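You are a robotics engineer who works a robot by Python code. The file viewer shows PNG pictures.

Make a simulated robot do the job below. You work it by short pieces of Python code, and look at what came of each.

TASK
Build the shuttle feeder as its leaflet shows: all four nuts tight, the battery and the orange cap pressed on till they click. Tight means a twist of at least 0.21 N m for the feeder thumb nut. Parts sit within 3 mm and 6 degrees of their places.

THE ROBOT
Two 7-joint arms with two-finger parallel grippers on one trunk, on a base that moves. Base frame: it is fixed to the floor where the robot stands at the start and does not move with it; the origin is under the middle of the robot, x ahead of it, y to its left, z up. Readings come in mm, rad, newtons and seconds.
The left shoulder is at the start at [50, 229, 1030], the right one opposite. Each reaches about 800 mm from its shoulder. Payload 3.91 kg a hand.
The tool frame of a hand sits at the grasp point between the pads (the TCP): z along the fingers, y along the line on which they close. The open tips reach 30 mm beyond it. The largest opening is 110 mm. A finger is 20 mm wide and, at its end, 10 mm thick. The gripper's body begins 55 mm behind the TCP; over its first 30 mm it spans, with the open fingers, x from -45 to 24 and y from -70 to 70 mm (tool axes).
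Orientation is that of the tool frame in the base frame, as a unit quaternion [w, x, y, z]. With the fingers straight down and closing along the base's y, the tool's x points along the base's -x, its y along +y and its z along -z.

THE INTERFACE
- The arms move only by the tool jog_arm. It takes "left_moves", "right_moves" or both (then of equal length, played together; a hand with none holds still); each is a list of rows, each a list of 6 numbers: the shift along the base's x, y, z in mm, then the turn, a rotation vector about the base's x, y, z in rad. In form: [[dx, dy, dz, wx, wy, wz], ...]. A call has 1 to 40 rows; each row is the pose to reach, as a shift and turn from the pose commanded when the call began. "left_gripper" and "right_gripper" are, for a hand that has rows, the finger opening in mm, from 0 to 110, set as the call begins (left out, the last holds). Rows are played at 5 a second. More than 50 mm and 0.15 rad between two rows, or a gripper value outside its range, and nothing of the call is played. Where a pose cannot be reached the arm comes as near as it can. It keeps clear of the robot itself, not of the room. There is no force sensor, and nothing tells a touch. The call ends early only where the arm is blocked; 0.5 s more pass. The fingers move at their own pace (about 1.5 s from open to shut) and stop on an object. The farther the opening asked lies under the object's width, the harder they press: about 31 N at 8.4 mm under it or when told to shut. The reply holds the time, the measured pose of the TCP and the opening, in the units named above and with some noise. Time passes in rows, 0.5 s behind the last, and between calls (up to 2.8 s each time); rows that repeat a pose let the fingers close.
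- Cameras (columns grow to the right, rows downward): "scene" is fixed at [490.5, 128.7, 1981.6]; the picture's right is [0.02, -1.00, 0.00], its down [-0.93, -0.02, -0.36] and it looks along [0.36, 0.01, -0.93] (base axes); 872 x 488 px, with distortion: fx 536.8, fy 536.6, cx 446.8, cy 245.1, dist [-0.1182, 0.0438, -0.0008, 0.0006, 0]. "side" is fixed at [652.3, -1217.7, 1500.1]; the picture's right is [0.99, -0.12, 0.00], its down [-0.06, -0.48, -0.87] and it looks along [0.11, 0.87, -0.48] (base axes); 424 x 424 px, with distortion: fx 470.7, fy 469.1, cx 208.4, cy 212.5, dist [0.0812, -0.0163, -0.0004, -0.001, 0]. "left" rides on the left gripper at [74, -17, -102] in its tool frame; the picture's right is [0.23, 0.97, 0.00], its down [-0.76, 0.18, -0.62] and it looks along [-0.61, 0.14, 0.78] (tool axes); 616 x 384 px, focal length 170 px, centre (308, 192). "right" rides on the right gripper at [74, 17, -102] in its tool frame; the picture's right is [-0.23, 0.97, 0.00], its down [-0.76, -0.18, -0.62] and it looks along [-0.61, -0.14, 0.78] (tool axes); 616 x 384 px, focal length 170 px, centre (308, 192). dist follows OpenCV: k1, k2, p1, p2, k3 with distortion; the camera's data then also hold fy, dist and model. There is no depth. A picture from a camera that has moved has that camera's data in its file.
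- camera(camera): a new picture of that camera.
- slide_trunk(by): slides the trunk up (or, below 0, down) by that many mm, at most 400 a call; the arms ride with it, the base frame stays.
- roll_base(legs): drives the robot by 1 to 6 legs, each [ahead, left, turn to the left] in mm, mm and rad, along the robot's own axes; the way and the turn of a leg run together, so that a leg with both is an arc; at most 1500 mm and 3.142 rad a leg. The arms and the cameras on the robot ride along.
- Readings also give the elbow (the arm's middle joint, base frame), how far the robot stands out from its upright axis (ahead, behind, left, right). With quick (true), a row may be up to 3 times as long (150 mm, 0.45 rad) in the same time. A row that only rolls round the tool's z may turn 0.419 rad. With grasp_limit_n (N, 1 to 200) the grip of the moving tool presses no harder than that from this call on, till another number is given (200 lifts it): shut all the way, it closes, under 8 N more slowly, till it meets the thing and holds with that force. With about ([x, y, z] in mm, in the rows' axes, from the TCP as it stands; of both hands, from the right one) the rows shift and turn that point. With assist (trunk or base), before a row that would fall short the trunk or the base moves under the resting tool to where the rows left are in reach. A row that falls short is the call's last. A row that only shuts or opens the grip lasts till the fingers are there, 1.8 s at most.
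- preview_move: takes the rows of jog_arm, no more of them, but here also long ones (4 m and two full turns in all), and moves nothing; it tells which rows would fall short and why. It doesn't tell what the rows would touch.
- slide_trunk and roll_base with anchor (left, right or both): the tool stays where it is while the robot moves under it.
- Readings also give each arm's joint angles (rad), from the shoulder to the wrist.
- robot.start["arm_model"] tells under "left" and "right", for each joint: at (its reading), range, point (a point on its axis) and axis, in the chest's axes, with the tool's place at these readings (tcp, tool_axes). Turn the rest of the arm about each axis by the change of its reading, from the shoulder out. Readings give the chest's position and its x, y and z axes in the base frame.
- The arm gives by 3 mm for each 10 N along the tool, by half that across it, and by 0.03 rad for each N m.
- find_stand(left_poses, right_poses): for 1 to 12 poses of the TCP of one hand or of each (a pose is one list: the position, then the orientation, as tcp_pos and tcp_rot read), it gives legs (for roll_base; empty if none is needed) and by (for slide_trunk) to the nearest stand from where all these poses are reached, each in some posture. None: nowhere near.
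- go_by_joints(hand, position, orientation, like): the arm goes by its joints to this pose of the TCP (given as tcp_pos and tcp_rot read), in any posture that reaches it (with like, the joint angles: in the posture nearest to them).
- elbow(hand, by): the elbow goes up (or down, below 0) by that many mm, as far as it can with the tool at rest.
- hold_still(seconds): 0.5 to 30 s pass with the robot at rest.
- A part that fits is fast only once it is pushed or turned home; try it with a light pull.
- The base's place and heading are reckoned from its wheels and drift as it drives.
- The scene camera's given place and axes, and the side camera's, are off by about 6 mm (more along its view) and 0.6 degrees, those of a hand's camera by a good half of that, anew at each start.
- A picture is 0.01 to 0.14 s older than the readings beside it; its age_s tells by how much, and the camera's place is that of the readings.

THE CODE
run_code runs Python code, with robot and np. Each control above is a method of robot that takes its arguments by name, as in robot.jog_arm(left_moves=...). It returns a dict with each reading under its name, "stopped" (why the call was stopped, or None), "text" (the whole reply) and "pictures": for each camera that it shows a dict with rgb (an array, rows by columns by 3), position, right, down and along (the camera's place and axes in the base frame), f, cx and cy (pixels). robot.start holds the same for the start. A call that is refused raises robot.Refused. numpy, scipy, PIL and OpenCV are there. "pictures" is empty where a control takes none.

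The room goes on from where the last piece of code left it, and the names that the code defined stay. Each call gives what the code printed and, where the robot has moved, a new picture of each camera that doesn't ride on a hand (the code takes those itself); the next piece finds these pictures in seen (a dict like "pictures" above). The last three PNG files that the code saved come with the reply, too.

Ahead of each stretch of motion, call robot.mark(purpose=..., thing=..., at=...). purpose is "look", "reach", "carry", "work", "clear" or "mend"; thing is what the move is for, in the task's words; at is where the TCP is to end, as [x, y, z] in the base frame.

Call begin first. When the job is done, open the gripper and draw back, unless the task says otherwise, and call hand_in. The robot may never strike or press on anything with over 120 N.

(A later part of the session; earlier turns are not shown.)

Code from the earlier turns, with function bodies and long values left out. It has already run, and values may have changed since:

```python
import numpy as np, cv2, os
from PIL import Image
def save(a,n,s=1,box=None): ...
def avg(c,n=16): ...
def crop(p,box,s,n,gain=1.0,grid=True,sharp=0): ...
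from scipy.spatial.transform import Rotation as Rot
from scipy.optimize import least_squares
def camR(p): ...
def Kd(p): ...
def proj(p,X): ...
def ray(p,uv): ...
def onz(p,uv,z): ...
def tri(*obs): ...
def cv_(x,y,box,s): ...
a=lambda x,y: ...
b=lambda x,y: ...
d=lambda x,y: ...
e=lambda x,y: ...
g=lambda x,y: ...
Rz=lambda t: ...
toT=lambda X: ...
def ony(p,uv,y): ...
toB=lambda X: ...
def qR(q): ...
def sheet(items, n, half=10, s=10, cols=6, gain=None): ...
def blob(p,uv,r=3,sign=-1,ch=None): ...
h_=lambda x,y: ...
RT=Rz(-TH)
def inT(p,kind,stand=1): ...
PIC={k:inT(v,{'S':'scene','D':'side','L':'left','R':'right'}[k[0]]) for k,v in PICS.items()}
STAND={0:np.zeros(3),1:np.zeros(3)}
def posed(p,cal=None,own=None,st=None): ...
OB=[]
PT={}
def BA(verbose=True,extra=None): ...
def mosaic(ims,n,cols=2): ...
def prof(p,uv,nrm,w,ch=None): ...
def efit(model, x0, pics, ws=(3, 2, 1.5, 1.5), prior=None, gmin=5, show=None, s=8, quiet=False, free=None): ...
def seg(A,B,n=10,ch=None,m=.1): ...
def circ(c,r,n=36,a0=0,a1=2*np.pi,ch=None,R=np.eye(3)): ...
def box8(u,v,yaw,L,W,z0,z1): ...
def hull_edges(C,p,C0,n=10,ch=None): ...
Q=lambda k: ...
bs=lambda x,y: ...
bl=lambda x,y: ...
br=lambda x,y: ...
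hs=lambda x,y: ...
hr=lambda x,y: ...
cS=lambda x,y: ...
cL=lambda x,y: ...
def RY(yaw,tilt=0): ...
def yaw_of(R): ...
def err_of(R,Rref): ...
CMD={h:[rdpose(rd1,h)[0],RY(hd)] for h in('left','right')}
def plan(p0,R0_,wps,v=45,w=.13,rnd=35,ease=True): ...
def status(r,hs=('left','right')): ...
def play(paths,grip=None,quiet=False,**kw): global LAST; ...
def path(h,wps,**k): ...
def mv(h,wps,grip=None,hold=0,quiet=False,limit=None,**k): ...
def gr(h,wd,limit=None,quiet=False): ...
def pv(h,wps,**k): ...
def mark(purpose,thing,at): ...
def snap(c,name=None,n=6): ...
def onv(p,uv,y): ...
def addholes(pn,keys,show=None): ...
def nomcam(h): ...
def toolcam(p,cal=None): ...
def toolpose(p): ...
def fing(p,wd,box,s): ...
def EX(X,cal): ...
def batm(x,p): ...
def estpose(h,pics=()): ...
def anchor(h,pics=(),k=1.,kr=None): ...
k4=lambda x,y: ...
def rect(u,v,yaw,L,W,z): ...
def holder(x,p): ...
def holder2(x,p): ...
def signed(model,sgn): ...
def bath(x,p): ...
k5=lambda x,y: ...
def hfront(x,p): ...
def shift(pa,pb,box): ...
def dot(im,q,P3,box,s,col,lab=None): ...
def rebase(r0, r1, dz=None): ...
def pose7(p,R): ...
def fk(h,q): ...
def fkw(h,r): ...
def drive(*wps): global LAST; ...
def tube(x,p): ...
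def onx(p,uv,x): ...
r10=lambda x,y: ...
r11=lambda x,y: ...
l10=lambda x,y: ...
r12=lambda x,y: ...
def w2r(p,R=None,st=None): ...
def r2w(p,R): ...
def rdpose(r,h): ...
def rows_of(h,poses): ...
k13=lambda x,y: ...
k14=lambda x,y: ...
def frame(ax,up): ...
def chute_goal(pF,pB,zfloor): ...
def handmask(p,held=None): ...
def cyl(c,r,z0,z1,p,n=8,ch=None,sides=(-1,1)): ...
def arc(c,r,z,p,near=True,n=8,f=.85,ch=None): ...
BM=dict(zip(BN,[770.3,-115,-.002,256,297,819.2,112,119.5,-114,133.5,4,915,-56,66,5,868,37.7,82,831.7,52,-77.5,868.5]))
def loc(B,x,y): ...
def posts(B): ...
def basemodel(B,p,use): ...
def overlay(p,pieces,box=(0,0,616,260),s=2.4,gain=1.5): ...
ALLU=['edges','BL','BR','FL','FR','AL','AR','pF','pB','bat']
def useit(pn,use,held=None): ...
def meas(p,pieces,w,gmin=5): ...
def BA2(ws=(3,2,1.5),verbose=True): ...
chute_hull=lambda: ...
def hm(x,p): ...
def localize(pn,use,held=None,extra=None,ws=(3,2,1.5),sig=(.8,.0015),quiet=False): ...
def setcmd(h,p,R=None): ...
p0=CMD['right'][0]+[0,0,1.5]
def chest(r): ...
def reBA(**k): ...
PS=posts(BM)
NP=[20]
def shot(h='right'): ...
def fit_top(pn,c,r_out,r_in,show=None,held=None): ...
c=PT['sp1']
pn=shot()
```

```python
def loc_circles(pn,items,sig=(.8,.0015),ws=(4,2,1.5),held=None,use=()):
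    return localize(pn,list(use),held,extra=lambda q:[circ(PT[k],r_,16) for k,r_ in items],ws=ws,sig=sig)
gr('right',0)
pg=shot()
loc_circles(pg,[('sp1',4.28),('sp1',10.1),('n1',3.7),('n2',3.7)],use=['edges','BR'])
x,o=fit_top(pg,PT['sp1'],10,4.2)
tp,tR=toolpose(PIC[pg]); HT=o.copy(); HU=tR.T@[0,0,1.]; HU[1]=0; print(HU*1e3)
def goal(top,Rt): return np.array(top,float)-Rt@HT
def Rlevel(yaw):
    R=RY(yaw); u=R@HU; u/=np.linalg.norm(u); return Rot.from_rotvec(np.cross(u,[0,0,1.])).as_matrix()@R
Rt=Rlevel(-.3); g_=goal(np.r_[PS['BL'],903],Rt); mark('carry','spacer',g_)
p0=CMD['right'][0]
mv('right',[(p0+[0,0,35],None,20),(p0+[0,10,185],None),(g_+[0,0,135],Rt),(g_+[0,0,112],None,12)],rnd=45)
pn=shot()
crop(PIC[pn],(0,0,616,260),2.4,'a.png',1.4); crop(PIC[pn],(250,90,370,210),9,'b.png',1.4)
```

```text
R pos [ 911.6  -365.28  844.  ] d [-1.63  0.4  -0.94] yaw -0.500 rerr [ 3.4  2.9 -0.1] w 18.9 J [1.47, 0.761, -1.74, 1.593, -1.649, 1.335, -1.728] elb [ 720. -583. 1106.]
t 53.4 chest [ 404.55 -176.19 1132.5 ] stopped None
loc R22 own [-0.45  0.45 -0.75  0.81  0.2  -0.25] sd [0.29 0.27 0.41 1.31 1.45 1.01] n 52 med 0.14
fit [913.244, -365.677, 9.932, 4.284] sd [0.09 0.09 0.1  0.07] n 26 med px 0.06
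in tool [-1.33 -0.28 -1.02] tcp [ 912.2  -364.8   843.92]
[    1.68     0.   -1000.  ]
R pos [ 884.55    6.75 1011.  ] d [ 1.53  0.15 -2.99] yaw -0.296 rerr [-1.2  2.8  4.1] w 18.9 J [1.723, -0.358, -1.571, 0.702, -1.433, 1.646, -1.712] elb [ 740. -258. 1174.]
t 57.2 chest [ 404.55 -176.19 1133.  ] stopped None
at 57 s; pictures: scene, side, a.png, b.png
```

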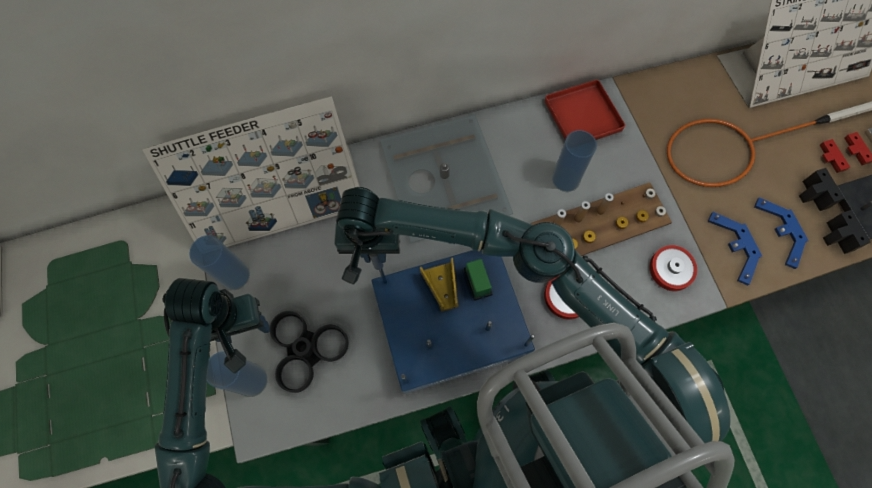

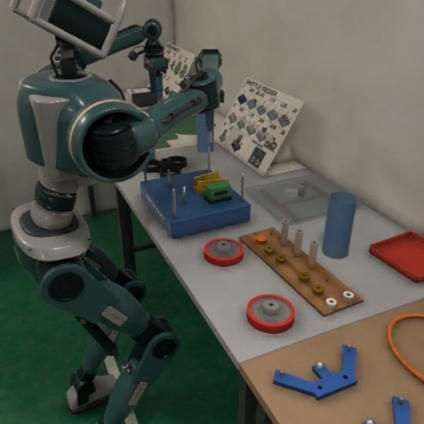

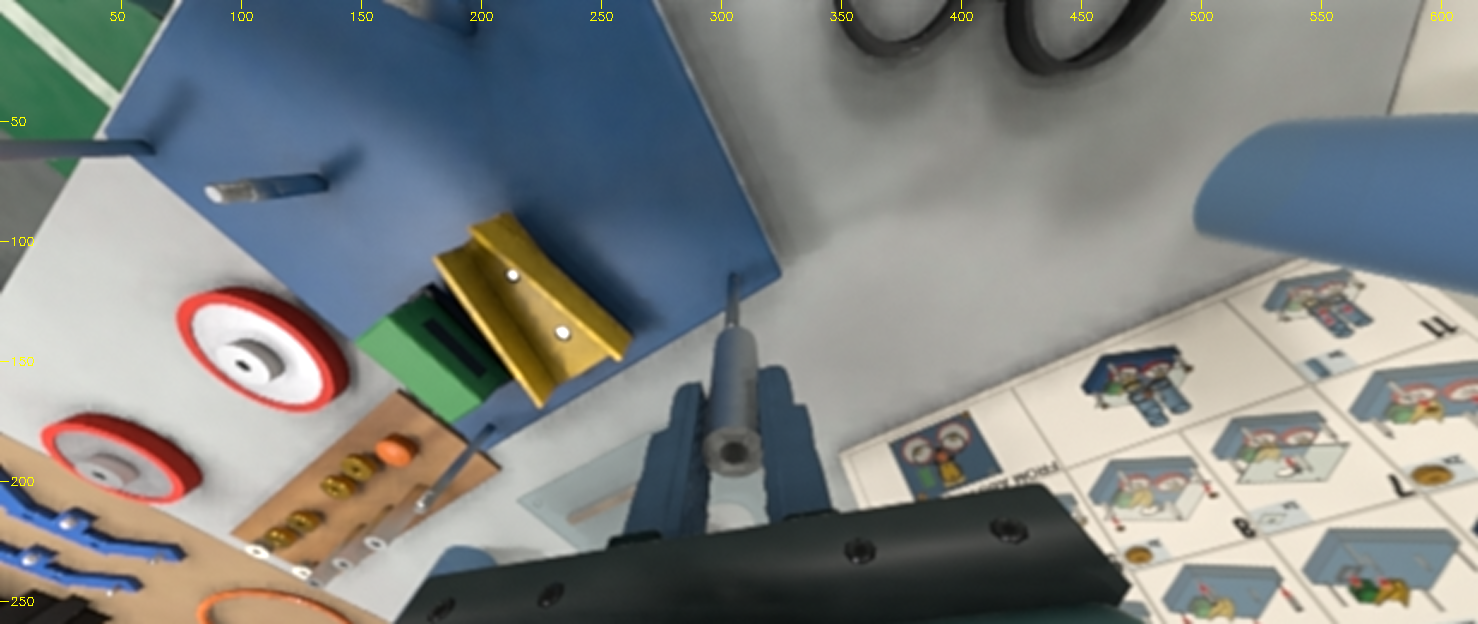

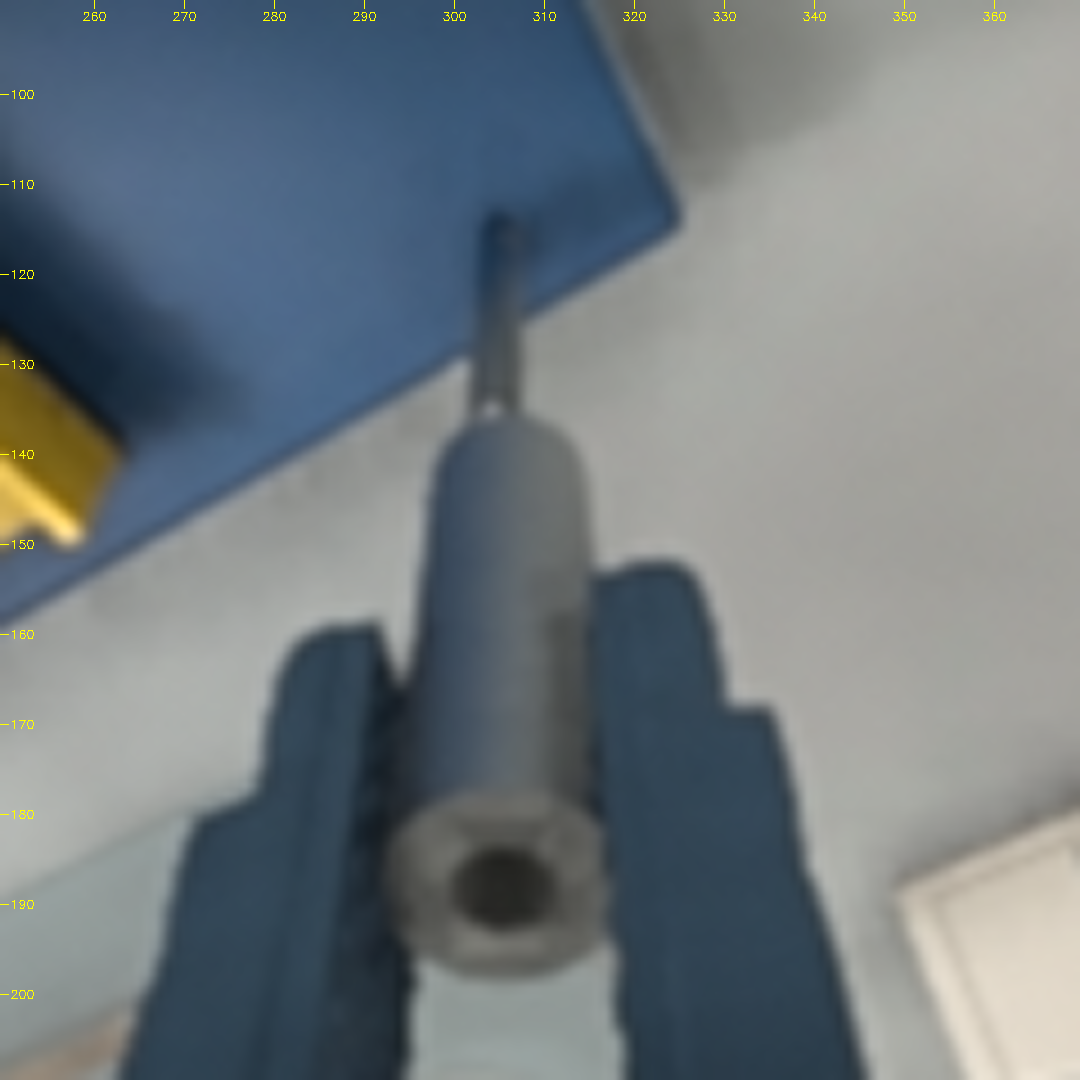

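```python
sph=box8(0,0,0,24,24,-3,86)
addholes(pn,['wh1','wh2'])
useit(pn,['edges','BL','BR','FR','AR','pF','pB'],sph)
reBA(ws=(3,2,1.5),verbose=False)
def spacer_in_hand(pn,zt,show=None,L=84):
    tq=toolcam(PIC[pn]); tq.pop('mask',None)
    def m(x,p):
        T=np.array([x[0],x[1],zt]); Bm=np.array([x[2],x[3],zt+L]); d_=p['position'][:2]-T[:2]; a0=np.arctan2(d_[1],d_[0]); da=np.arccos(x[4]/np.linalg.norm(d_))
        o=[circ(T,4.28,20),circ(T,10,10,a0+np.pi-.7,a0+np.pi+.7),circ(Bm,x[4],5,a0+.55,a0+da*.9),circ(Bm,x[4],5,a0-da*.9,a0-.55)]
        for sg in(-1,1):
            e_=x[4]*np.array([np.cos(a0+sg*da),np.sin(a0+sg*da),0]); o.append(seg(T+(Bm-T)*.55+e_,Bm+e_,10,None,.05))
        return o
    x=efit(m,[HT[0],HT[1],HT[0],HT[1],10],[tq],ws=(3,2,1.5),prior=[3,1,3,1.5,.15],show=show)
    return np.array([x[0],x[1],zt]),np.array([x[2],x[3],zt+L])
T_,B_=spacer_in_hand(pn,HT[2],'a.png')
tp,tR=toolpose(PIC[pn]); PS=posts(BM); print('top',tp+tR@T_,'bottom',tp+tR@B_,'post',PS['BL'],'tcp',tp,CMD['right'][0],PIC[pn]['own'])
Image.fromarray(overlay(Q(pn),basemodel(BM,Q(pn),ALLU),(0,0,350,230),4)).save('b.png')
```

```text
scene [-9.14  1.06  7.96  1.97 -5.45 -6.37] [2.29 2.99 1.26 2.45 1.85 1.17]
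side [ 0.78  5.6   2.6   0.41 -2.77  0.68] [2.89 3.63 2.18 2.53 2.02 2.44]
left [ 0.99 -3.01  0.24  5.4  -0.36  4.17] [0.23 0.25 0.43 1.18 1.04 1.04]
right [ 1.53 -0.51  0.91  6.16 -4.18  2.54] [0.24 0.24 0.42 1.06 1.1  0.96]
stand {0: array([ 0.59,  1.62, -2.  ]), 1: array([0., 0., 0.]), 2: array([0.35, 0.43, 0.95]), 3: array([-0.28,  0.87,  3.77]), 4: array([-0.44,  0.96,  5.92]), 5: array([ 0.77,  0.41, -1.85])}
{'u': 771.01, 'v': -113.952, 'yaw': -0.003, 'L': 257.934, 'W': 298.68, 'z': 818.948, 'bx': 112.791, 'by': 120.049, 'fx': -112.928, 'fy': 133.758, 'pr': 3.752, 'pz': 915.0, 'ax': -55.167, 'ay': 65.75, 'ar': 4.925, 'az': 868.0, 'p1': 37.716, 'p2': 81.779, 'pinz': 832.432, 'bu': 52.416, 'bv': -77.769, 'bz': 870.821}
{'BL': array([884.15,   5.77]), 'BR': array([ 883.45, -234.33]), 'FL': array([658.47,  20.13]), 'FR': array([ 657.7 , -247.38]), 'AL': array([716.03, -48.04]), 'AR': array([ 715.65, -179.54]), 'pF': array([ 808.73, -114.06]), 'pB': array([ 852.79, -114.19])}
fit [-1.36, -0.21, -2.876, -0.645, 9.868] sd [0.07 0.08 0.26 0.1  0.09] n 60 med px 0.07
top [ 886.83    7.69 1012.93] bottom [887.68   6.89 928.93] post [884.15   5.77] tcp [ 885.59    8.29 1011.92] [ 883.05    7.36 1013.99] [ 0.22  1.02  0.52 -0.    0.   -0.  ]
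at 57 s; pictures: a.png, b.png
```

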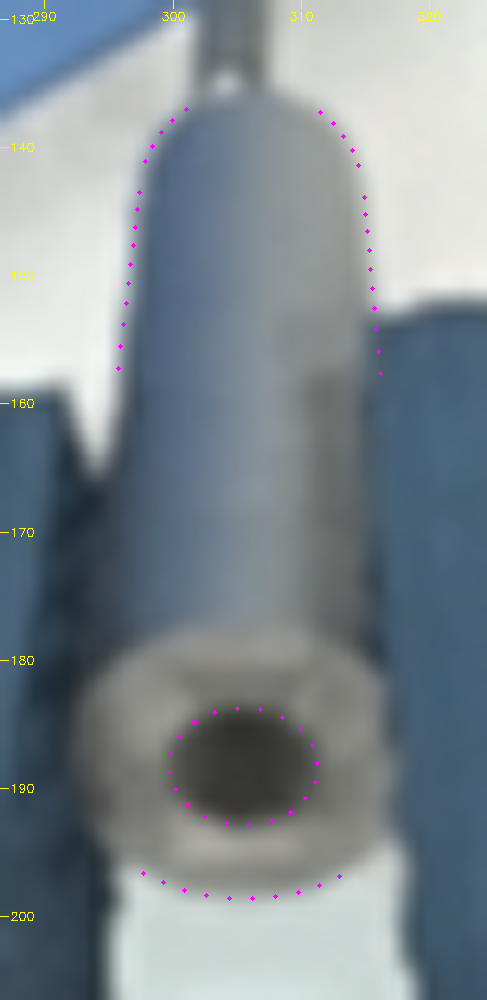

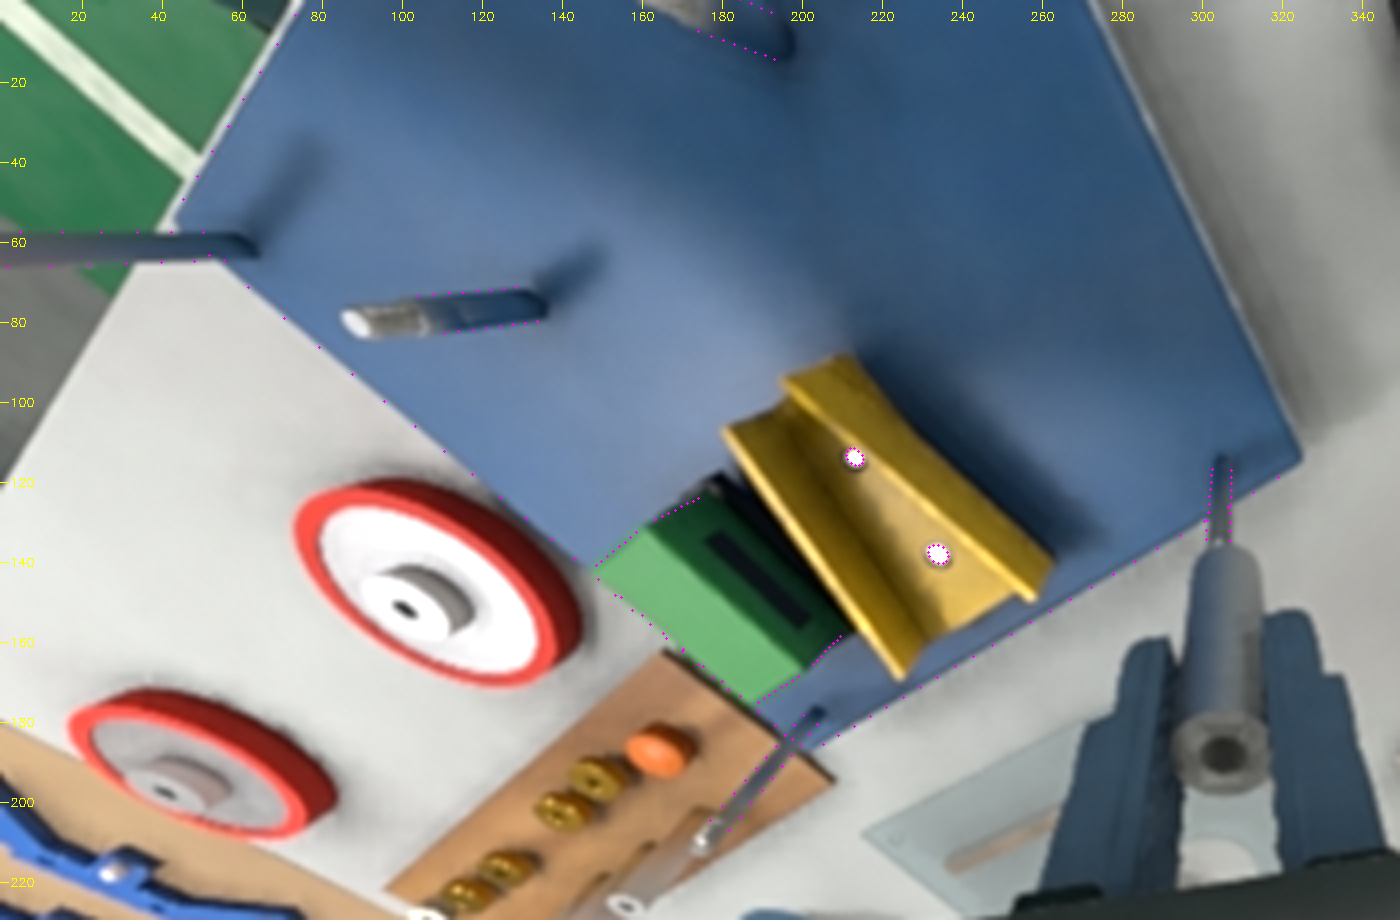

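```python
print(spacer_in_hand(pg,HT[2]))
for k,pn_ in [('BL','R16'),('BL','R17'),('BR','R16'),('BR','R2'),('BL','R1'),('BR','R20')]:
    efit(lambda x,p:[arc(PS[k],3.4,x[0],p,False,6,.4)],[915],[Q(pn_)|{'mask':np.ones((384,616))}],ws=(5,3,2))
HB=np.array([T_[0]-84*.00168,B_[1],B_[2]])
bot=tp+tR@HB; e_=np.r_[PS['BL'],920.5]-bot; print(bot,e_)
mv('right',[(CMD['right'][0]+e_,None,5)],hold=1)
pn=shot(); tp,tR=localize(pn,['edges','BL','BR','FR','AR','pF','pB'],sph); bot=tp+tR@HB; print('bottom',bot,bot[:2]-PS['BL'],'top',(tp+tR@T_)[:2]-PS['BL'])
crop(PIC[pn],(270,100,340,170),12,'b.png',1.4)
```

```text
fit [-1.319, -0.216, -2.871, -1.093, 9.782] sd [0.07 0.08 0.34 0.22 0.17] n 56 med px 0.09
(array([-1.32, -0.22, -1.02]), array([-2.87, -1.09, 82.98]))
fit [916.828] sd [0.1] n 6 med px 0.05
fit [914.95] sd [0.14] n 5 med px 0.22
fit [917.719] sd [0.24] n 6 med px 0.25
fit [913.638] sd [0.2] n 6 med px 0.54
fit [911.795] sd [0.19] n 6 med px 0.02
fit [911.663] sd [0.38] n 6 med px 0.2
[886.37   7.3  928.93] [-2.22 -1.52 -8.43]
R pos [ 883.17    6.39 1003.2 ] d [ 2.34  0.55 -2.35] yaw -0.298 rerr [-1.2  2.8  2.1] w 18.9 J [1.71, -0.342, -1.578, 0.738, -1.438, 1.634, -1.691] elb [ 747. -257. 1172.]
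t 58.1 chest [ 404.55 -176.19 1133.  ] stopped None
loc R24 own [-0.9   0.59 -0.6   1.11 -1.13 -0.29] sd [0.55 0.46 0.5  1.61 1.42 1.02] n 126 med 0.22
bottom [883.95   6.13 920.01] [-0.2   0.36] top [0.03 0.78]
at 58 s; pictures: scene, side, b.png
```

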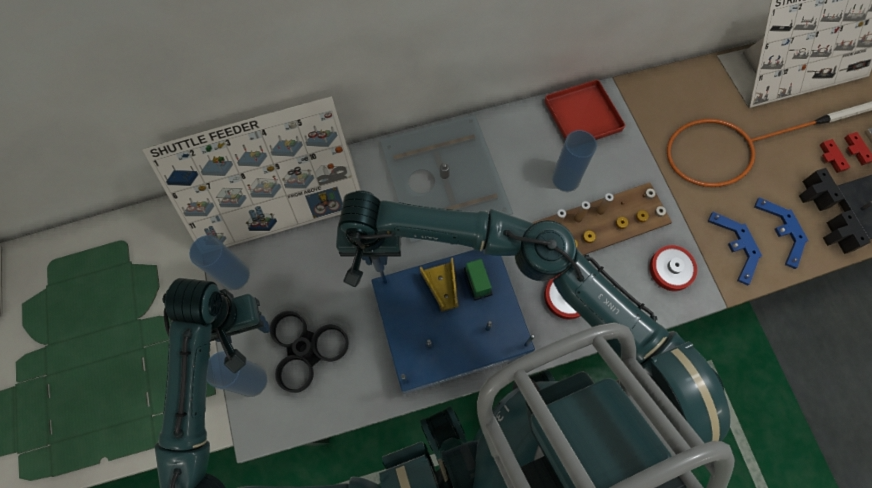

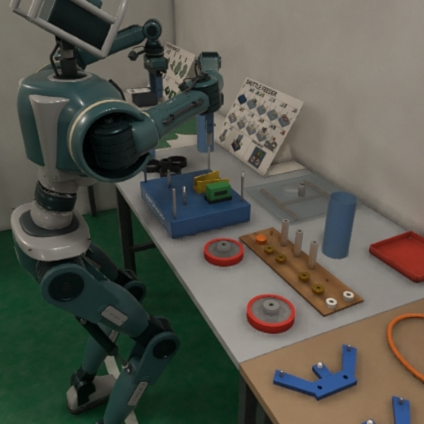

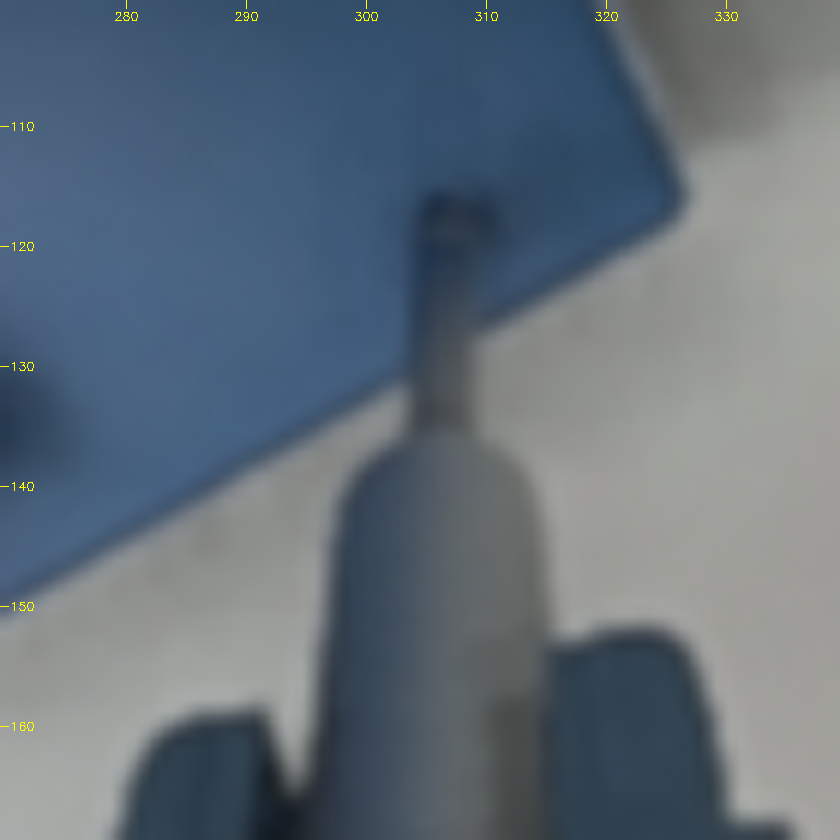

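```python
off0=tp-CMD['right'][0]
mv('right',[(CMD['right'][0]+[.1,-.3,-14],None,4)])
pn=shot(); tp,tR=localize(pn,['edges','BR','FR','AR','pF','pB'],sph); T2,B2=spacer_in_hand(pn,HT[2]); bot=tp+tR@HB; print('bottom',bot,bot[:2]-PS['BL'],'dz',tp-CMD['right'][0]-off0,T2-T_,B2-B_)
```

```text
R pos [882.24   7.11 990.2 ] d [ 1.32  1.57 -1.35] yaw -0.300 rerr [0.1 0.3 0.1] w 18.9 J [1.688, -0.335, -1.592, 0.759, -1.45, 1.611, -1.679] elb [ 745. -259. 1165.]
t 59.6 chest [ 404.64 -176.22 1133.  ] stopped None
loc R25 own [-0.48  0.88 -0.34  1.6   0.13  1.1 ] sd [0.45 0.55 0.56 1.97 1.14 1.11] n 114 med 0.24
fit [-1.387, -0.213, -3.104, -0.645, 9.904] sd [0.07 0.07 0.31 0.11 0.09] n 60 med px 0.05
bottom [883.53   5.9  907.66] [-0.62  0.13] dz [-0.64  0.06  1.64] [-0.03 -0.    0.  ] [-0.23 -0.    0.  ]
at 60 s; pictures: scene, side
```

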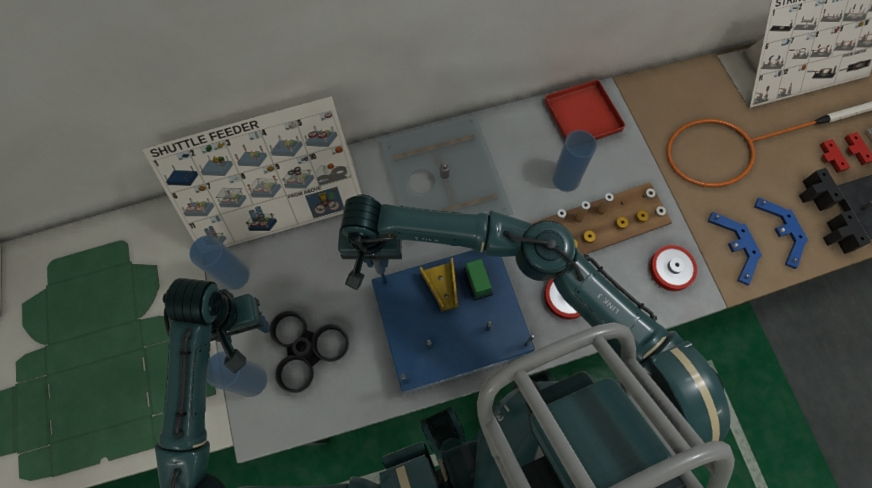

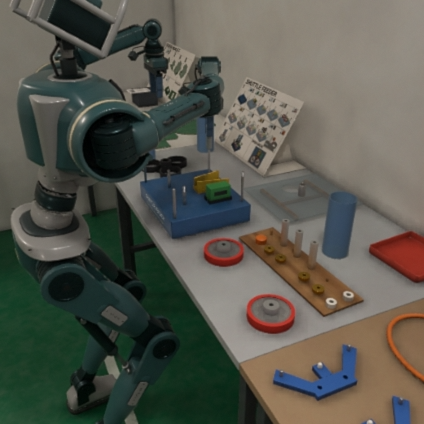

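```python
mv('right',[(CMD['right'][0]+[.7,-.1,-(bot[2]-818.5)],None,16)])
pn=shot(); tp,tR=localize(pn,['edges','BR','AR','pF','pB'],sph); bot=tp+tR@HB; print('bottom',bot,bot[:2]-PS['BL'],'dz',tp-CMD['right'][0])
crop(PIC[pn],(0,0,616,260),2.4,'a.png',1.4)
```

```text
R pos [882.92   5.31 901.3 ] d [ 1.29 -0.13 -1.1 ] yaw -0.300 rerr [2.6 1.6 0.1] w 18.9 J [1.532, -0.333, -1.684, 0.77, -1.52, 1.473, -1.676] elb [ 747. -263. 1121.]
t 61.2 chest [ 404.64 -176.22 1133.  ] stopped None
loc R26 own [-0.58  1.82  0.73 -0.17 -1.13 -1.25] sd [0.51 0.34 0.43 1.35 1.73 1.42] n 69 med 0.19
bottom [883.91   5.76 819.92] [-0.23 -0.01] dz [1.05 1.35 0.51]
at 61 s; pictures: scene, side, a.png
```

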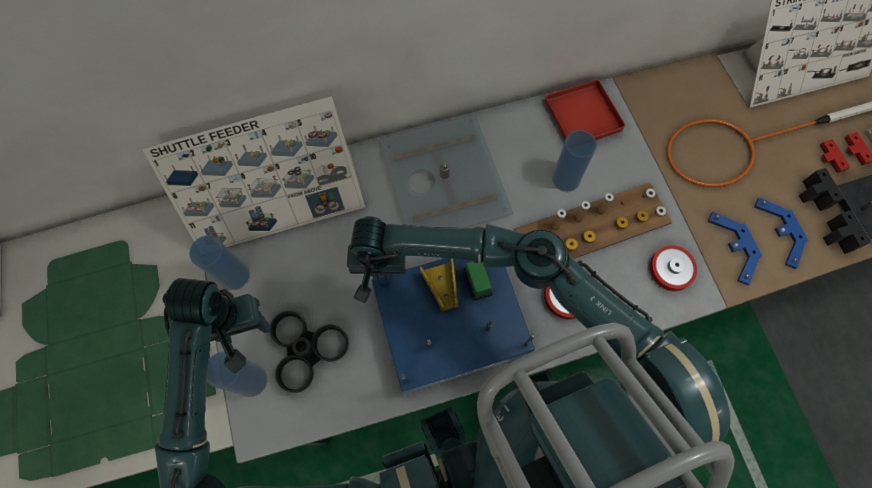

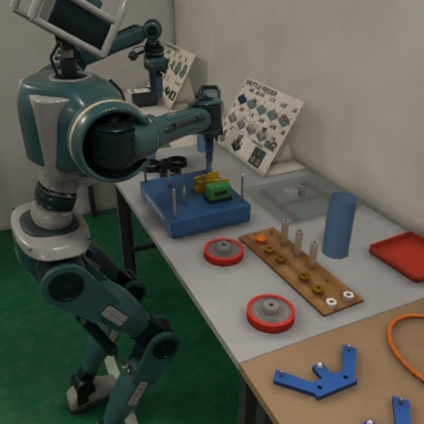

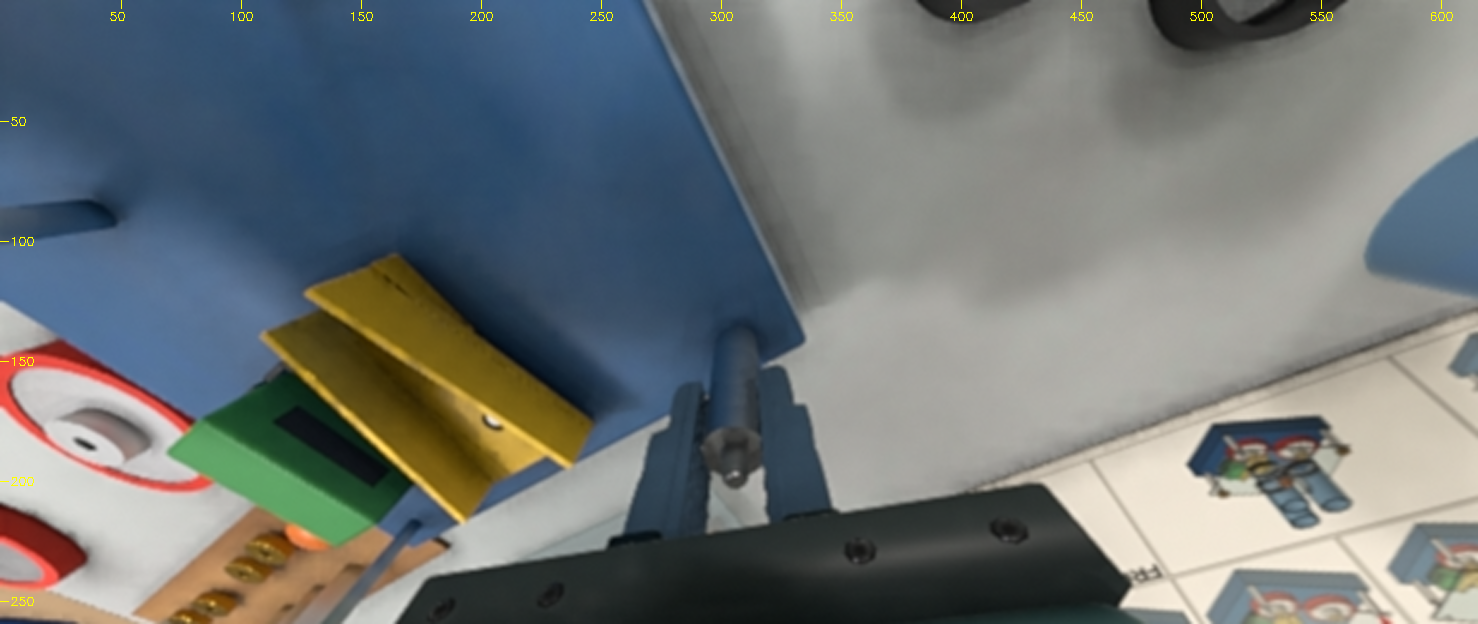

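```python
def leave_to(h,wps,opening,up,thing,nxt,at,wait=1,vup=25,**k):
    p0,R0_=CMD[h]
    mark('clear',thing,p0+[0,0,up]); 
    ps=[(p0,R0_)]*wait+plan(p0,R0_,[(p0+[0,0,up*.55],None,vup),(p0+[0,0,up],None)]+wps,**k)
    if nxt: mark('reach',nxt,at)
    return play({h:ps},{h:opening})
def grab_spacer(key,lm):
    global HT,HU,HB,pg
    pn=shot(); x,o=fit_top(pn,PT[key],10,4.2)
    if abs(o[1])>1.2 or abs(o[0])>4:
        mv('right',[(CMD['right'][0]+CMD['right'][1]@np.r_[o[:2],0],None)])
    gr('right',0); pg=shot()
    loc_circles(pg,lm)
    x,o=fit_top(pg,PT[key],10,4.2)
    tp,tR=toolpose(PIC[pg]); HT=o.copy(); HU=tR.T@[0,0,1.]; HU[1]=0
def hover_spacer(post,yaw,use,via=()):
    global pn,T_,B_,HB,tp,tR
    Rt=Rlevel(yaw); g_=goal(np.r_[PS[post],903],Rt); mark('carry','spacer',g_); p0=CMD['right'][0]
    mv('right',[(p0+[0,0,35],None,20),(p0+[0,0,185],None)]+list(via)+[(g_+[0,0,135],Rt),(g_+[0,0,112],None,12)],rnd=45)
    pn=shot(); tp,tR=localize(pn,use,sph); T_,B_=spacer_in_hand(pn,HT[2]); HB=np.array([T_[0]-84*HU[0],B_[1],B_[2]]); bot=tp+tR@HB
    print('bottom',bot,bot[:2]-PS[post],'top',(tp+tR@T_)[:2]-PS[post])
    Image.fromarray(overlay(Q(pn),basemodel(BM,Q(pn),use))).save('a.png')
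c=PT['sp2']
leave_to('right',[(c+[0,10,135],RY(-.45)),(c+[0,0,40],None,30),(c,None,18)],38,80,'spacer','spacer',c,rnd=45)
grab_spacer('sp2',[('sp2',4.28),('n1',3.7),('n2',3.7),('n3',3.7),('sp3',4.28)])
hover_spacer('BR',-.6,['edges','BR','pF','pB','bat'])
```

```text
R pos [ 915.8  -429.79  844.2 ] d [-0.07 -2.22 -0.79] yaw -0.450 rerr [ 5.6 -2.2  0.1] w 37.8 J [1.491, 0.899, -1.772, 1.587, -1.625, 1.302, -1.923] elb [ 689. -616. 1111.]
t 66.1 chest [ 404.31 -177.58 1134.4 ] stopped None
fit [917.315, -427.898, 10.095, 4.131] sd [0.06 0.06 0.05 0.07] n 52 med px 0.09
in tool [-1.21  1.96 -0.1 ] tcp [ 915.38 -429.13  844.88]
R pos [ 917.87 -427.63  844.3 ] d [ 0.06 -1.29 -0.69] yaw -0.452 rerr [ 5.6 -2.2 -1.9] w 37.8 J [1.489, 0.89, -1.77, 1.576, -1.623, 1.304, -1.925] elb [ 694. -616. 1113.]
t 66.7 chest [ 404.43 -177.52 1134.4 ] stopped None
R pos [ 917.78 -427.6   844.3 ] d [-0.04 -1.26 -0.69] yaw -0.452 rerr [ 5.6 -2.2 -1.9] w 18.5 J [1.489, 0.89, -1.77, 1.576, -1.623, 1.304, -1.925] elb [ 694. -616. 1113.]
t 67.5 chest [ 404.43 -177.52 1134.4 ] stopped None
loc R28 own [-0.03 -0.67  0.21 -0.73  0.46 -0.14] sd [0.31 0.39 0.46 1.37 1.52 1.24] n 56 med 0.34
fit [915.592, -428.182, 10.169, 3.969] sd [0.23 0.21 0.17 0.24] n 18 med px 0.24
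in tool [ 0.66 -1.35 -0.7 ] tcp [ 916.77 -427.25  844.3 ]
R pos [ 883.29 -232.94 1012.6 ] d [-1.47  0.64 -1.7 ] yaw -0.599 rerr [-1.1 -2.7  1.2] w 18.5 J [1.78, 0.475, -1.63, 1.609, -1.388, 1.597, -1.342] elb [ 756. -505. 1190.]
t 70.5 chest [ 402.9  -175.76 1133.  ] stopped None
loc R29 own [-0.41  1.39 -2.86 -0.02 -1.29 -0.32] sd [0.51 0.38 0.51 1.4  1.85 1.11] n 92 med 0.21
fit [0.4, -0.282, -1.072, -0.652, 9.894] sd [0.07 0.08 0.24 0.1  0.09] n 60 med px 0.06
bottom [ 884.35 -233.36  928.47] [0.89 0.97] top [0.72 1.3 ]
at 71 s; pictures: scene, side, a.png
```

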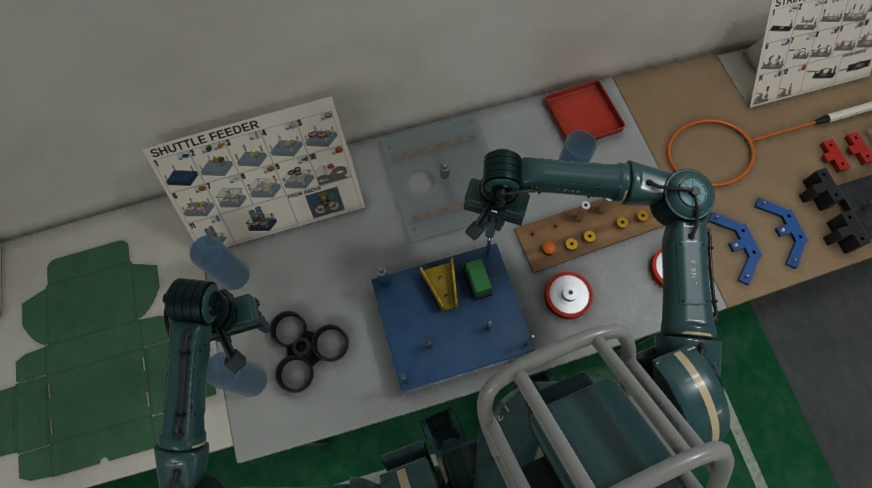

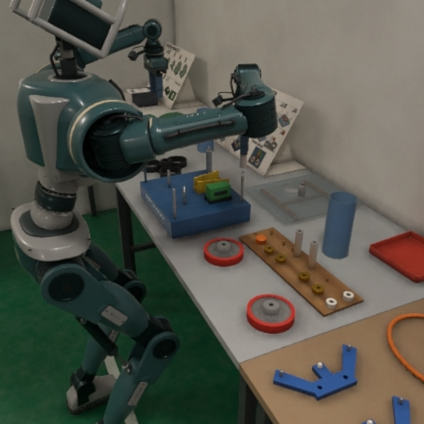

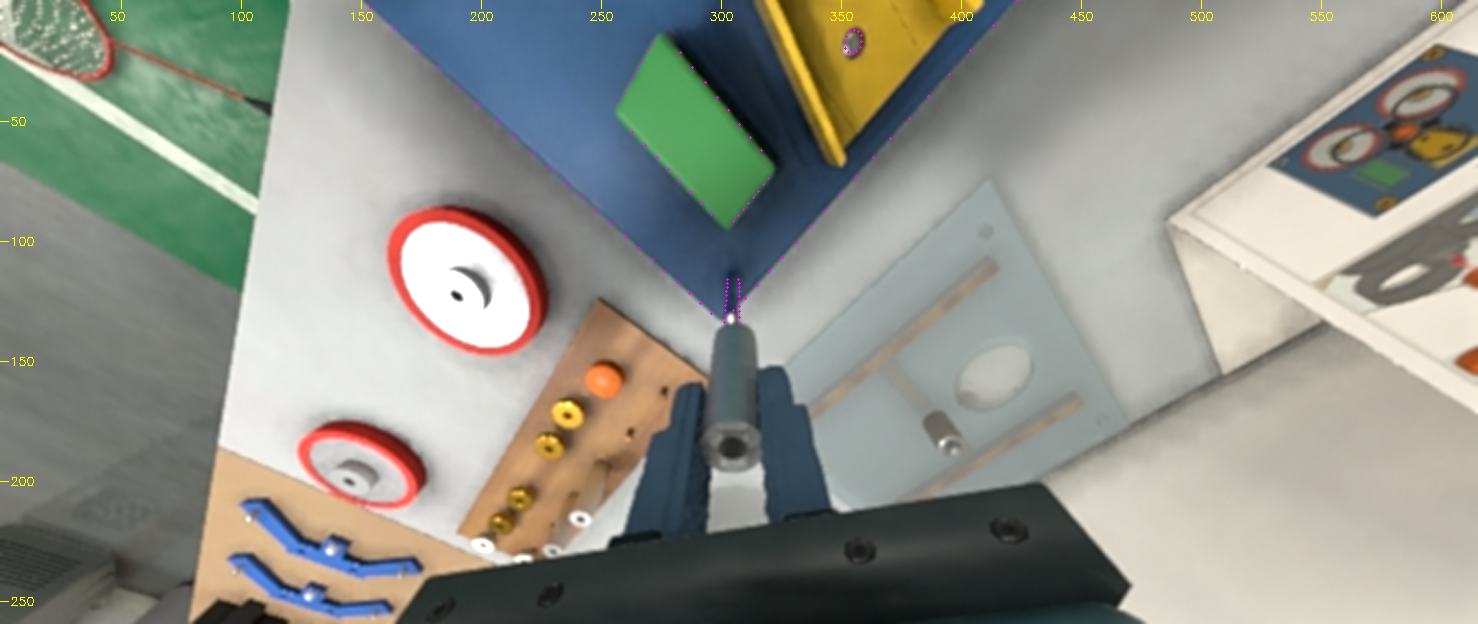

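```python
HR={'sp':4.2,'n':3.6,'wh':5.,'w':5.}
def localize(pn,use,held=None,extra=None,ws=(3,2,1.5),sig=(.9,.0015),quiet=False,pts=()):
    p=PIC[pn]; p['mask']=handmask(p,held); sc=np.array([sig[0]]*3+[sig[1]]*3)
    p['own']=np.zeros(6); t0,R0_=toolpose(p); t1,R1_=rdpose(p['rd'],p['kind'])
    mu=np.r_[(t1-t0)/2,err_of(R1_,R0_)*.4]; own=mu.copy()
    def pcs(q): return basemodel(BM,q,use)+(extra(q) if extra else [])+[circ(PT[k],HR[k.rstrip('0123456789')],10) for k in pts]
    for w in ws:
        q=posed(p,own=own); pieces=pcs(q); tu,nr,wt=meas(q,pieces,w); P3=np.vstack([m[0] for m in pieces])
        s=least_squares(lambda o:np.r_[((proj(posed(p,own=o),P3)-tu)*nr).sum(1)*wt/.5,(o-mu)/sc],own,x_scale=sc,loss='cauchy',f_scale=1.5); own=s.x
    p['own']=own; sd=np.sqrt(np.diag(np.linalg.inv(s.jac.T@s.jac))); m=np.array([1,1,1,1e3,1e3,1e3])
    if not quiet: print('loc',pn,'own-mu',(own-mu)*m,'sd',sd[:3],'n',int((wt>.5).sum()),'med',round(float(np.median(np.abs(s.fun[:-6][wt>.5])))*.5,2))
    return toolpose(p)
def seat_spacer(post,use,pts=()):
    global pn,tp,tR
    tp,tR=localize(pn,use,sph,pts=pts); bot=tp+tR@HB; e_=np.r_[PS[post],920.5]-bot; print('err',-e_)
    mv('right',[(CMD['right'][0]+e_,None,5)],hold=1)
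    pn=shot(); tp,tR=localize(pn,use,sph,pts=pts); bot=tp+tR@HB; e_=np.r_[PS[post],0]-bot; print('bottom',bot,-e_[:2])
    if np.linalg.norm(e_[:2])>1.3: print('too far'); return False
    off0=tp-CMD['right'][0]; p0=CMD['right'][0]
    mv('right',[(p0+[e_[0],e_[1],-2],None,3),(p0+[e_[0],e_[1],-14],None,4)],rnd=.5)
    pn=shot(); tp,tR=localize(pn,use,sph,pts=pts); T2,B2=spacer_in_hand(pn,HT[2]); bot=tp+tR@HB; dz=tp-CMD['right'][0]-off0
    print('bottom',bot,bot[:2]-PS[post],'dz',dz,T2-T_,B2-B_)
    if bot[2]>911 or np.abs(T2-T_).max()>.6 or np.abs(B2-B_).max()>1.5: print('not in'); return False
    mv('right',[(CMD['right'][0]+[0,0,-(bot[2]-819)],None,16)])
    pn=shot(); crop(PIC[pn],(0,0,616,260),2.4,'a.png',1.4); print(spacer_in_hand(pn,HT[2])[0]-T_); return True
seat_spacer('BR',['edges','BR','pB'],['wh1','wh2','n1','n2'])
```

```text
loc R29 own-mu [ 0.69  0.77  0.1   1.83 -0.42 -0.27] sd [0.43 0.41 0.46] n 98 med 0.08
err [0.94 1.35 9.8 ]
R pos [ 884.37 -234.45 1002.6 ] d [ 0.56  0.49 -1.9 ] yaw -0.597 rerr [-2.9 -1.8  3.2] w 18.5 J [1.763, 0.48, -1.639, 1.62, -1.403, 1.581, -1.342] elb [ 758. -509. 1186.]
t 71.6 chest [ 402.93 -175.67 1133.  ] stopped None
loc R30 own-mu [ 0.3  -0.22 -1.28 -0.36  0.08 -1.59] sd [0.39 0.37 0.47] n 96 med 0.15
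bottom [ 884.78 -235.67  918.45] [ 1.33 -1.34]
too far
at 72 s; pictures: scene, side
```

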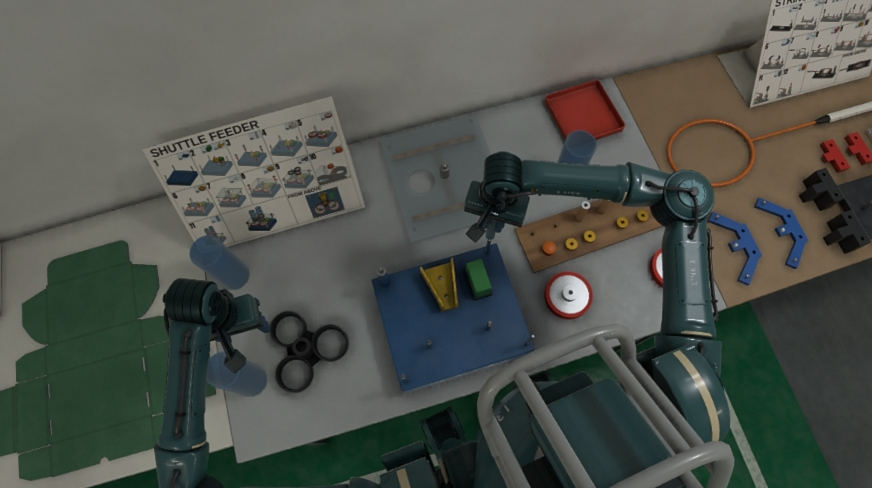

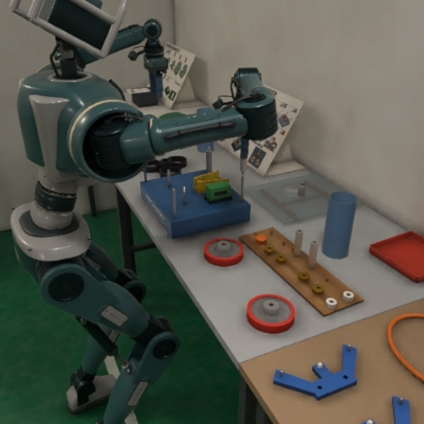

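```python
def align(h,post_xy,HBv,use,held,pts=(),dz=0,gain=.9,tol=.8,n=3):
    global pn,tp,tR
    for i in range(n):
        bot=tp+tR@HBv; e_=np.array(post_xy)-bot[:2]
        if np.linalg.norm(e_)<tol: break
        mv(h,[(CMD[h][0]+np.r_[gain*e_,dz],None,3)],quiet=True)
        pn=shot(h); tp,tR=localize(pn,use,held,pts=pts); bot=tp+tR@HBv; print('bottom',bot,bot[:2]-post_xy)
    return np.array(post_xy)-(tp+tR@HBv)[:2]
def insert_spacer(post,use,pts,e_):
    global pn,tp,tR
    off0=tp-CMD['right'][0]; p0=CMD['right'][0]; d_=(tp+tR@HB)[2]-906.5
    mv('right',[(p0+[e_[0],e_[1],-2],None,3),(p0+[e_[0],e_[1],-d_],None,4)],rnd=.5)
    pn=shot(); tp,tR=localize(pn,use,sph,pts=pts); T2,B2=spacer_in_hand(pn,HT[2]); bot=tp+tR@HB; dz=tp-CMD['right'][0]-off0
    print('bottom',bot,bot[:2]-PS[post],'dz',dz,T2-T_,B2-B_)
    if bot[2]>911 or np.abs(T2-T_).max()>.6 or np.abs(B2-B_).max()>1.5: print('not in'); return False
    mv('right',[(CMD['right'][0]+[0,0,-(bot[2]-819)],None,16)])
    pn=shot(); crop(PIC[pn],(0,0,616,260),2.4,'a.png',1.4); print(spacer_in_hand(pn,HT[2])[0]-T_); return True
U=['edges','BR','pB']; K=['wh1','wh2','n1','n2']
e_=align('right',PS['BR'],HB,U,sph,K)
if np.linalg.norm(e_)<1: insert_spacer('BR',U,K,e_*.6)
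```

```text
loc R31 own-mu [ 0.68 -0.22 -2.19 -1.25 -0.04 -1.53] sd [0.41 0.39 0.53] n 96 med 0.17
bottom [ 883.77 -235.12  917.72] [ 0.32 -0.8 ]
loc R32 own-mu [ 1.44 -0.31 -1.6  -1.22 -0.28 -2.02] sd [0.44 0.39 0.5 ] n 95 med 0.17
bottom [ 883.83 -234.87  917.53] [ 0.38 -0.54]
R pos [ 881.11 -233.81 1000.3 ] d [-0.99 -1.12  6.83] yaw -0.599 rerr [ 0.7 -8.   1.2] w 18.5 J [1.756, 0.482, -1.641, 1.632, -1.414, 1.573, -1.332] elb [ 756. -503. 1187.]
t 73.8 chest [ 404.   -174.96 1133.5 ] stopped None
loc R33 own-mu [-0.37  0.17  0.22  1.33  0.35  0.  ] sd [0.4  0.36 0.41] n 92 med 0.1
fit [0.385, -0.238, -1.225, -0.825, 9.903] sd [0.07 0.08 0.24 0.1  0.09] n 60 med px 0.05
bottom [ 881.93 -233.44  916.86] [-1.53  0.89] dz [-2.14  0.83 10.36] [-0.02  0.04  0.  ] [-0.15 -0.17  0.  ]
not in
at 74 s; pictures: scene, side
```

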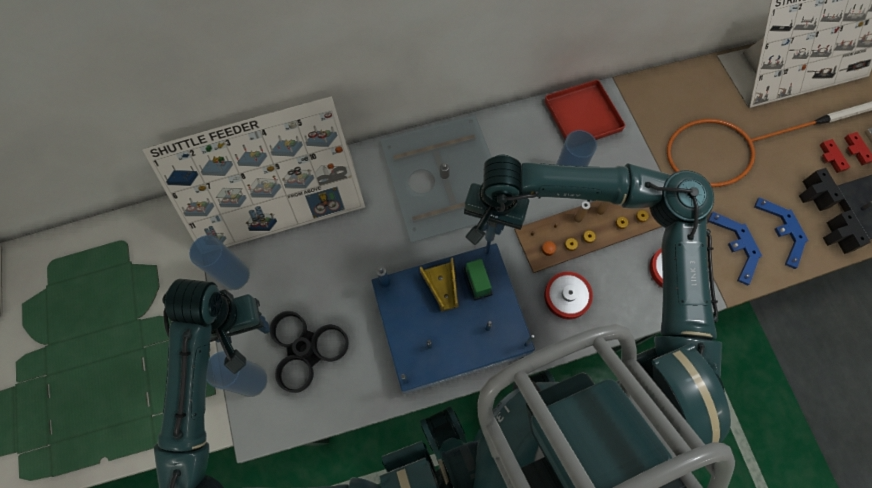

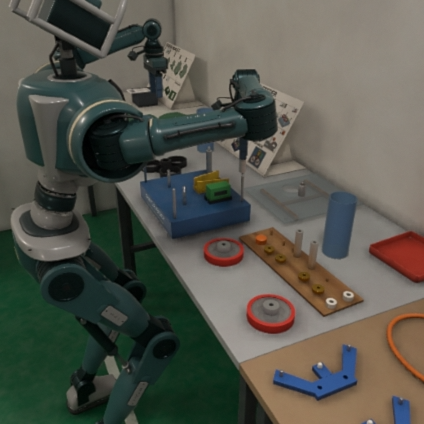

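```python
ims=[]
for k in ['R29','R30','R32','R33']:
    q=Q(k); ims.append(overlay(q,basemodel(BM,q,['edges','BR'])+[arc(PS['BR'],3.75,819,q,True,6)],(280,100,335,150),12,2.0))
mosaic(ims,'a.png')
for k in ['R29','R30','R31','R32','R33']:
    p=PIC[k]; own=p['own'].copy(); t=toolpose(p); p['own']=np.zeros(6); t0=toolpose(p); p['own']=own; t1=rdpose(p['rd'],'right'); f=r2w(*[RT@RT.T@v for v in (np.zeros(3),np.eye(3))])
    print(k,'loc',t[0],'cam',t0[0],'tcp',t1[0],'fk',fkw('right',p['rd'])[0], 'shift vs R30',shift(PIC['R30'],p,(250,10,330,100)),shift(PIC['R30'],p,(160,80,235,150)))
```

```text
R29 loc [ 884.81 -232.76 1013.6 ] cam [ 884.96 -234.39 1014.57] tcp [ 883.29 -232.94 1012.6 ] fk [ 883.91 -232.8  1013.7 ] shift vs R30 (array([-2.07,  0.74], dtype=float32), 0.98) (array([ 2.62, -0.78], dtype=float32), 0.986)
R30 loc [ 885.21 -235.24 1001.75] cam [ 885.83 -235.12 1003.4 ] tcp [ 884.37 -234.45 1002.6 ] fk [ 883.18 -233.58 1003.21] shift vs R30 (array([0., 0.], dtype=float32), 1.0) (array([0., 0.], dtype=float32), 1.0)
R31 loc [ 884.18 -234.68 1001.03] cam [ 884.09 -234.78 1003.47] tcp [ 883.17 -233.64 1002.8 ] fk [ 882.18 -233.69 1003.01] shift vs R30 (array([0.48, 1.22], dtype=float32), 0.998) (array([0.33, 0.73], dtype=float32), 0.999)
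R32 loc [ 884.3  -234.44 1000.83] cam [ 883.51 -234.03 1002.43] tcp [ 882.82 -233.42 1002.3 ] fk [ 882.71 -233.32 1002.26] shift vs R30 (array([0.15, 1.53], dtype=float32), 0.997) (array([0.3 , 0.97], dtype=float32), 0.999)
R33 loc [ 881.93 -233.28 1000.17] cam [ 883.69 -233.35  999.83] tcp [ 881.11 -233.81 1000.3 ] fk [ 882.9  -232.26 1000.15] shift vs R30 (array([0.42, 2.93], dtype=float32), 0.996) (array([-0.53,  2.09], dtype=float32), 0.998)
at 74 s; pictures: a.png
```

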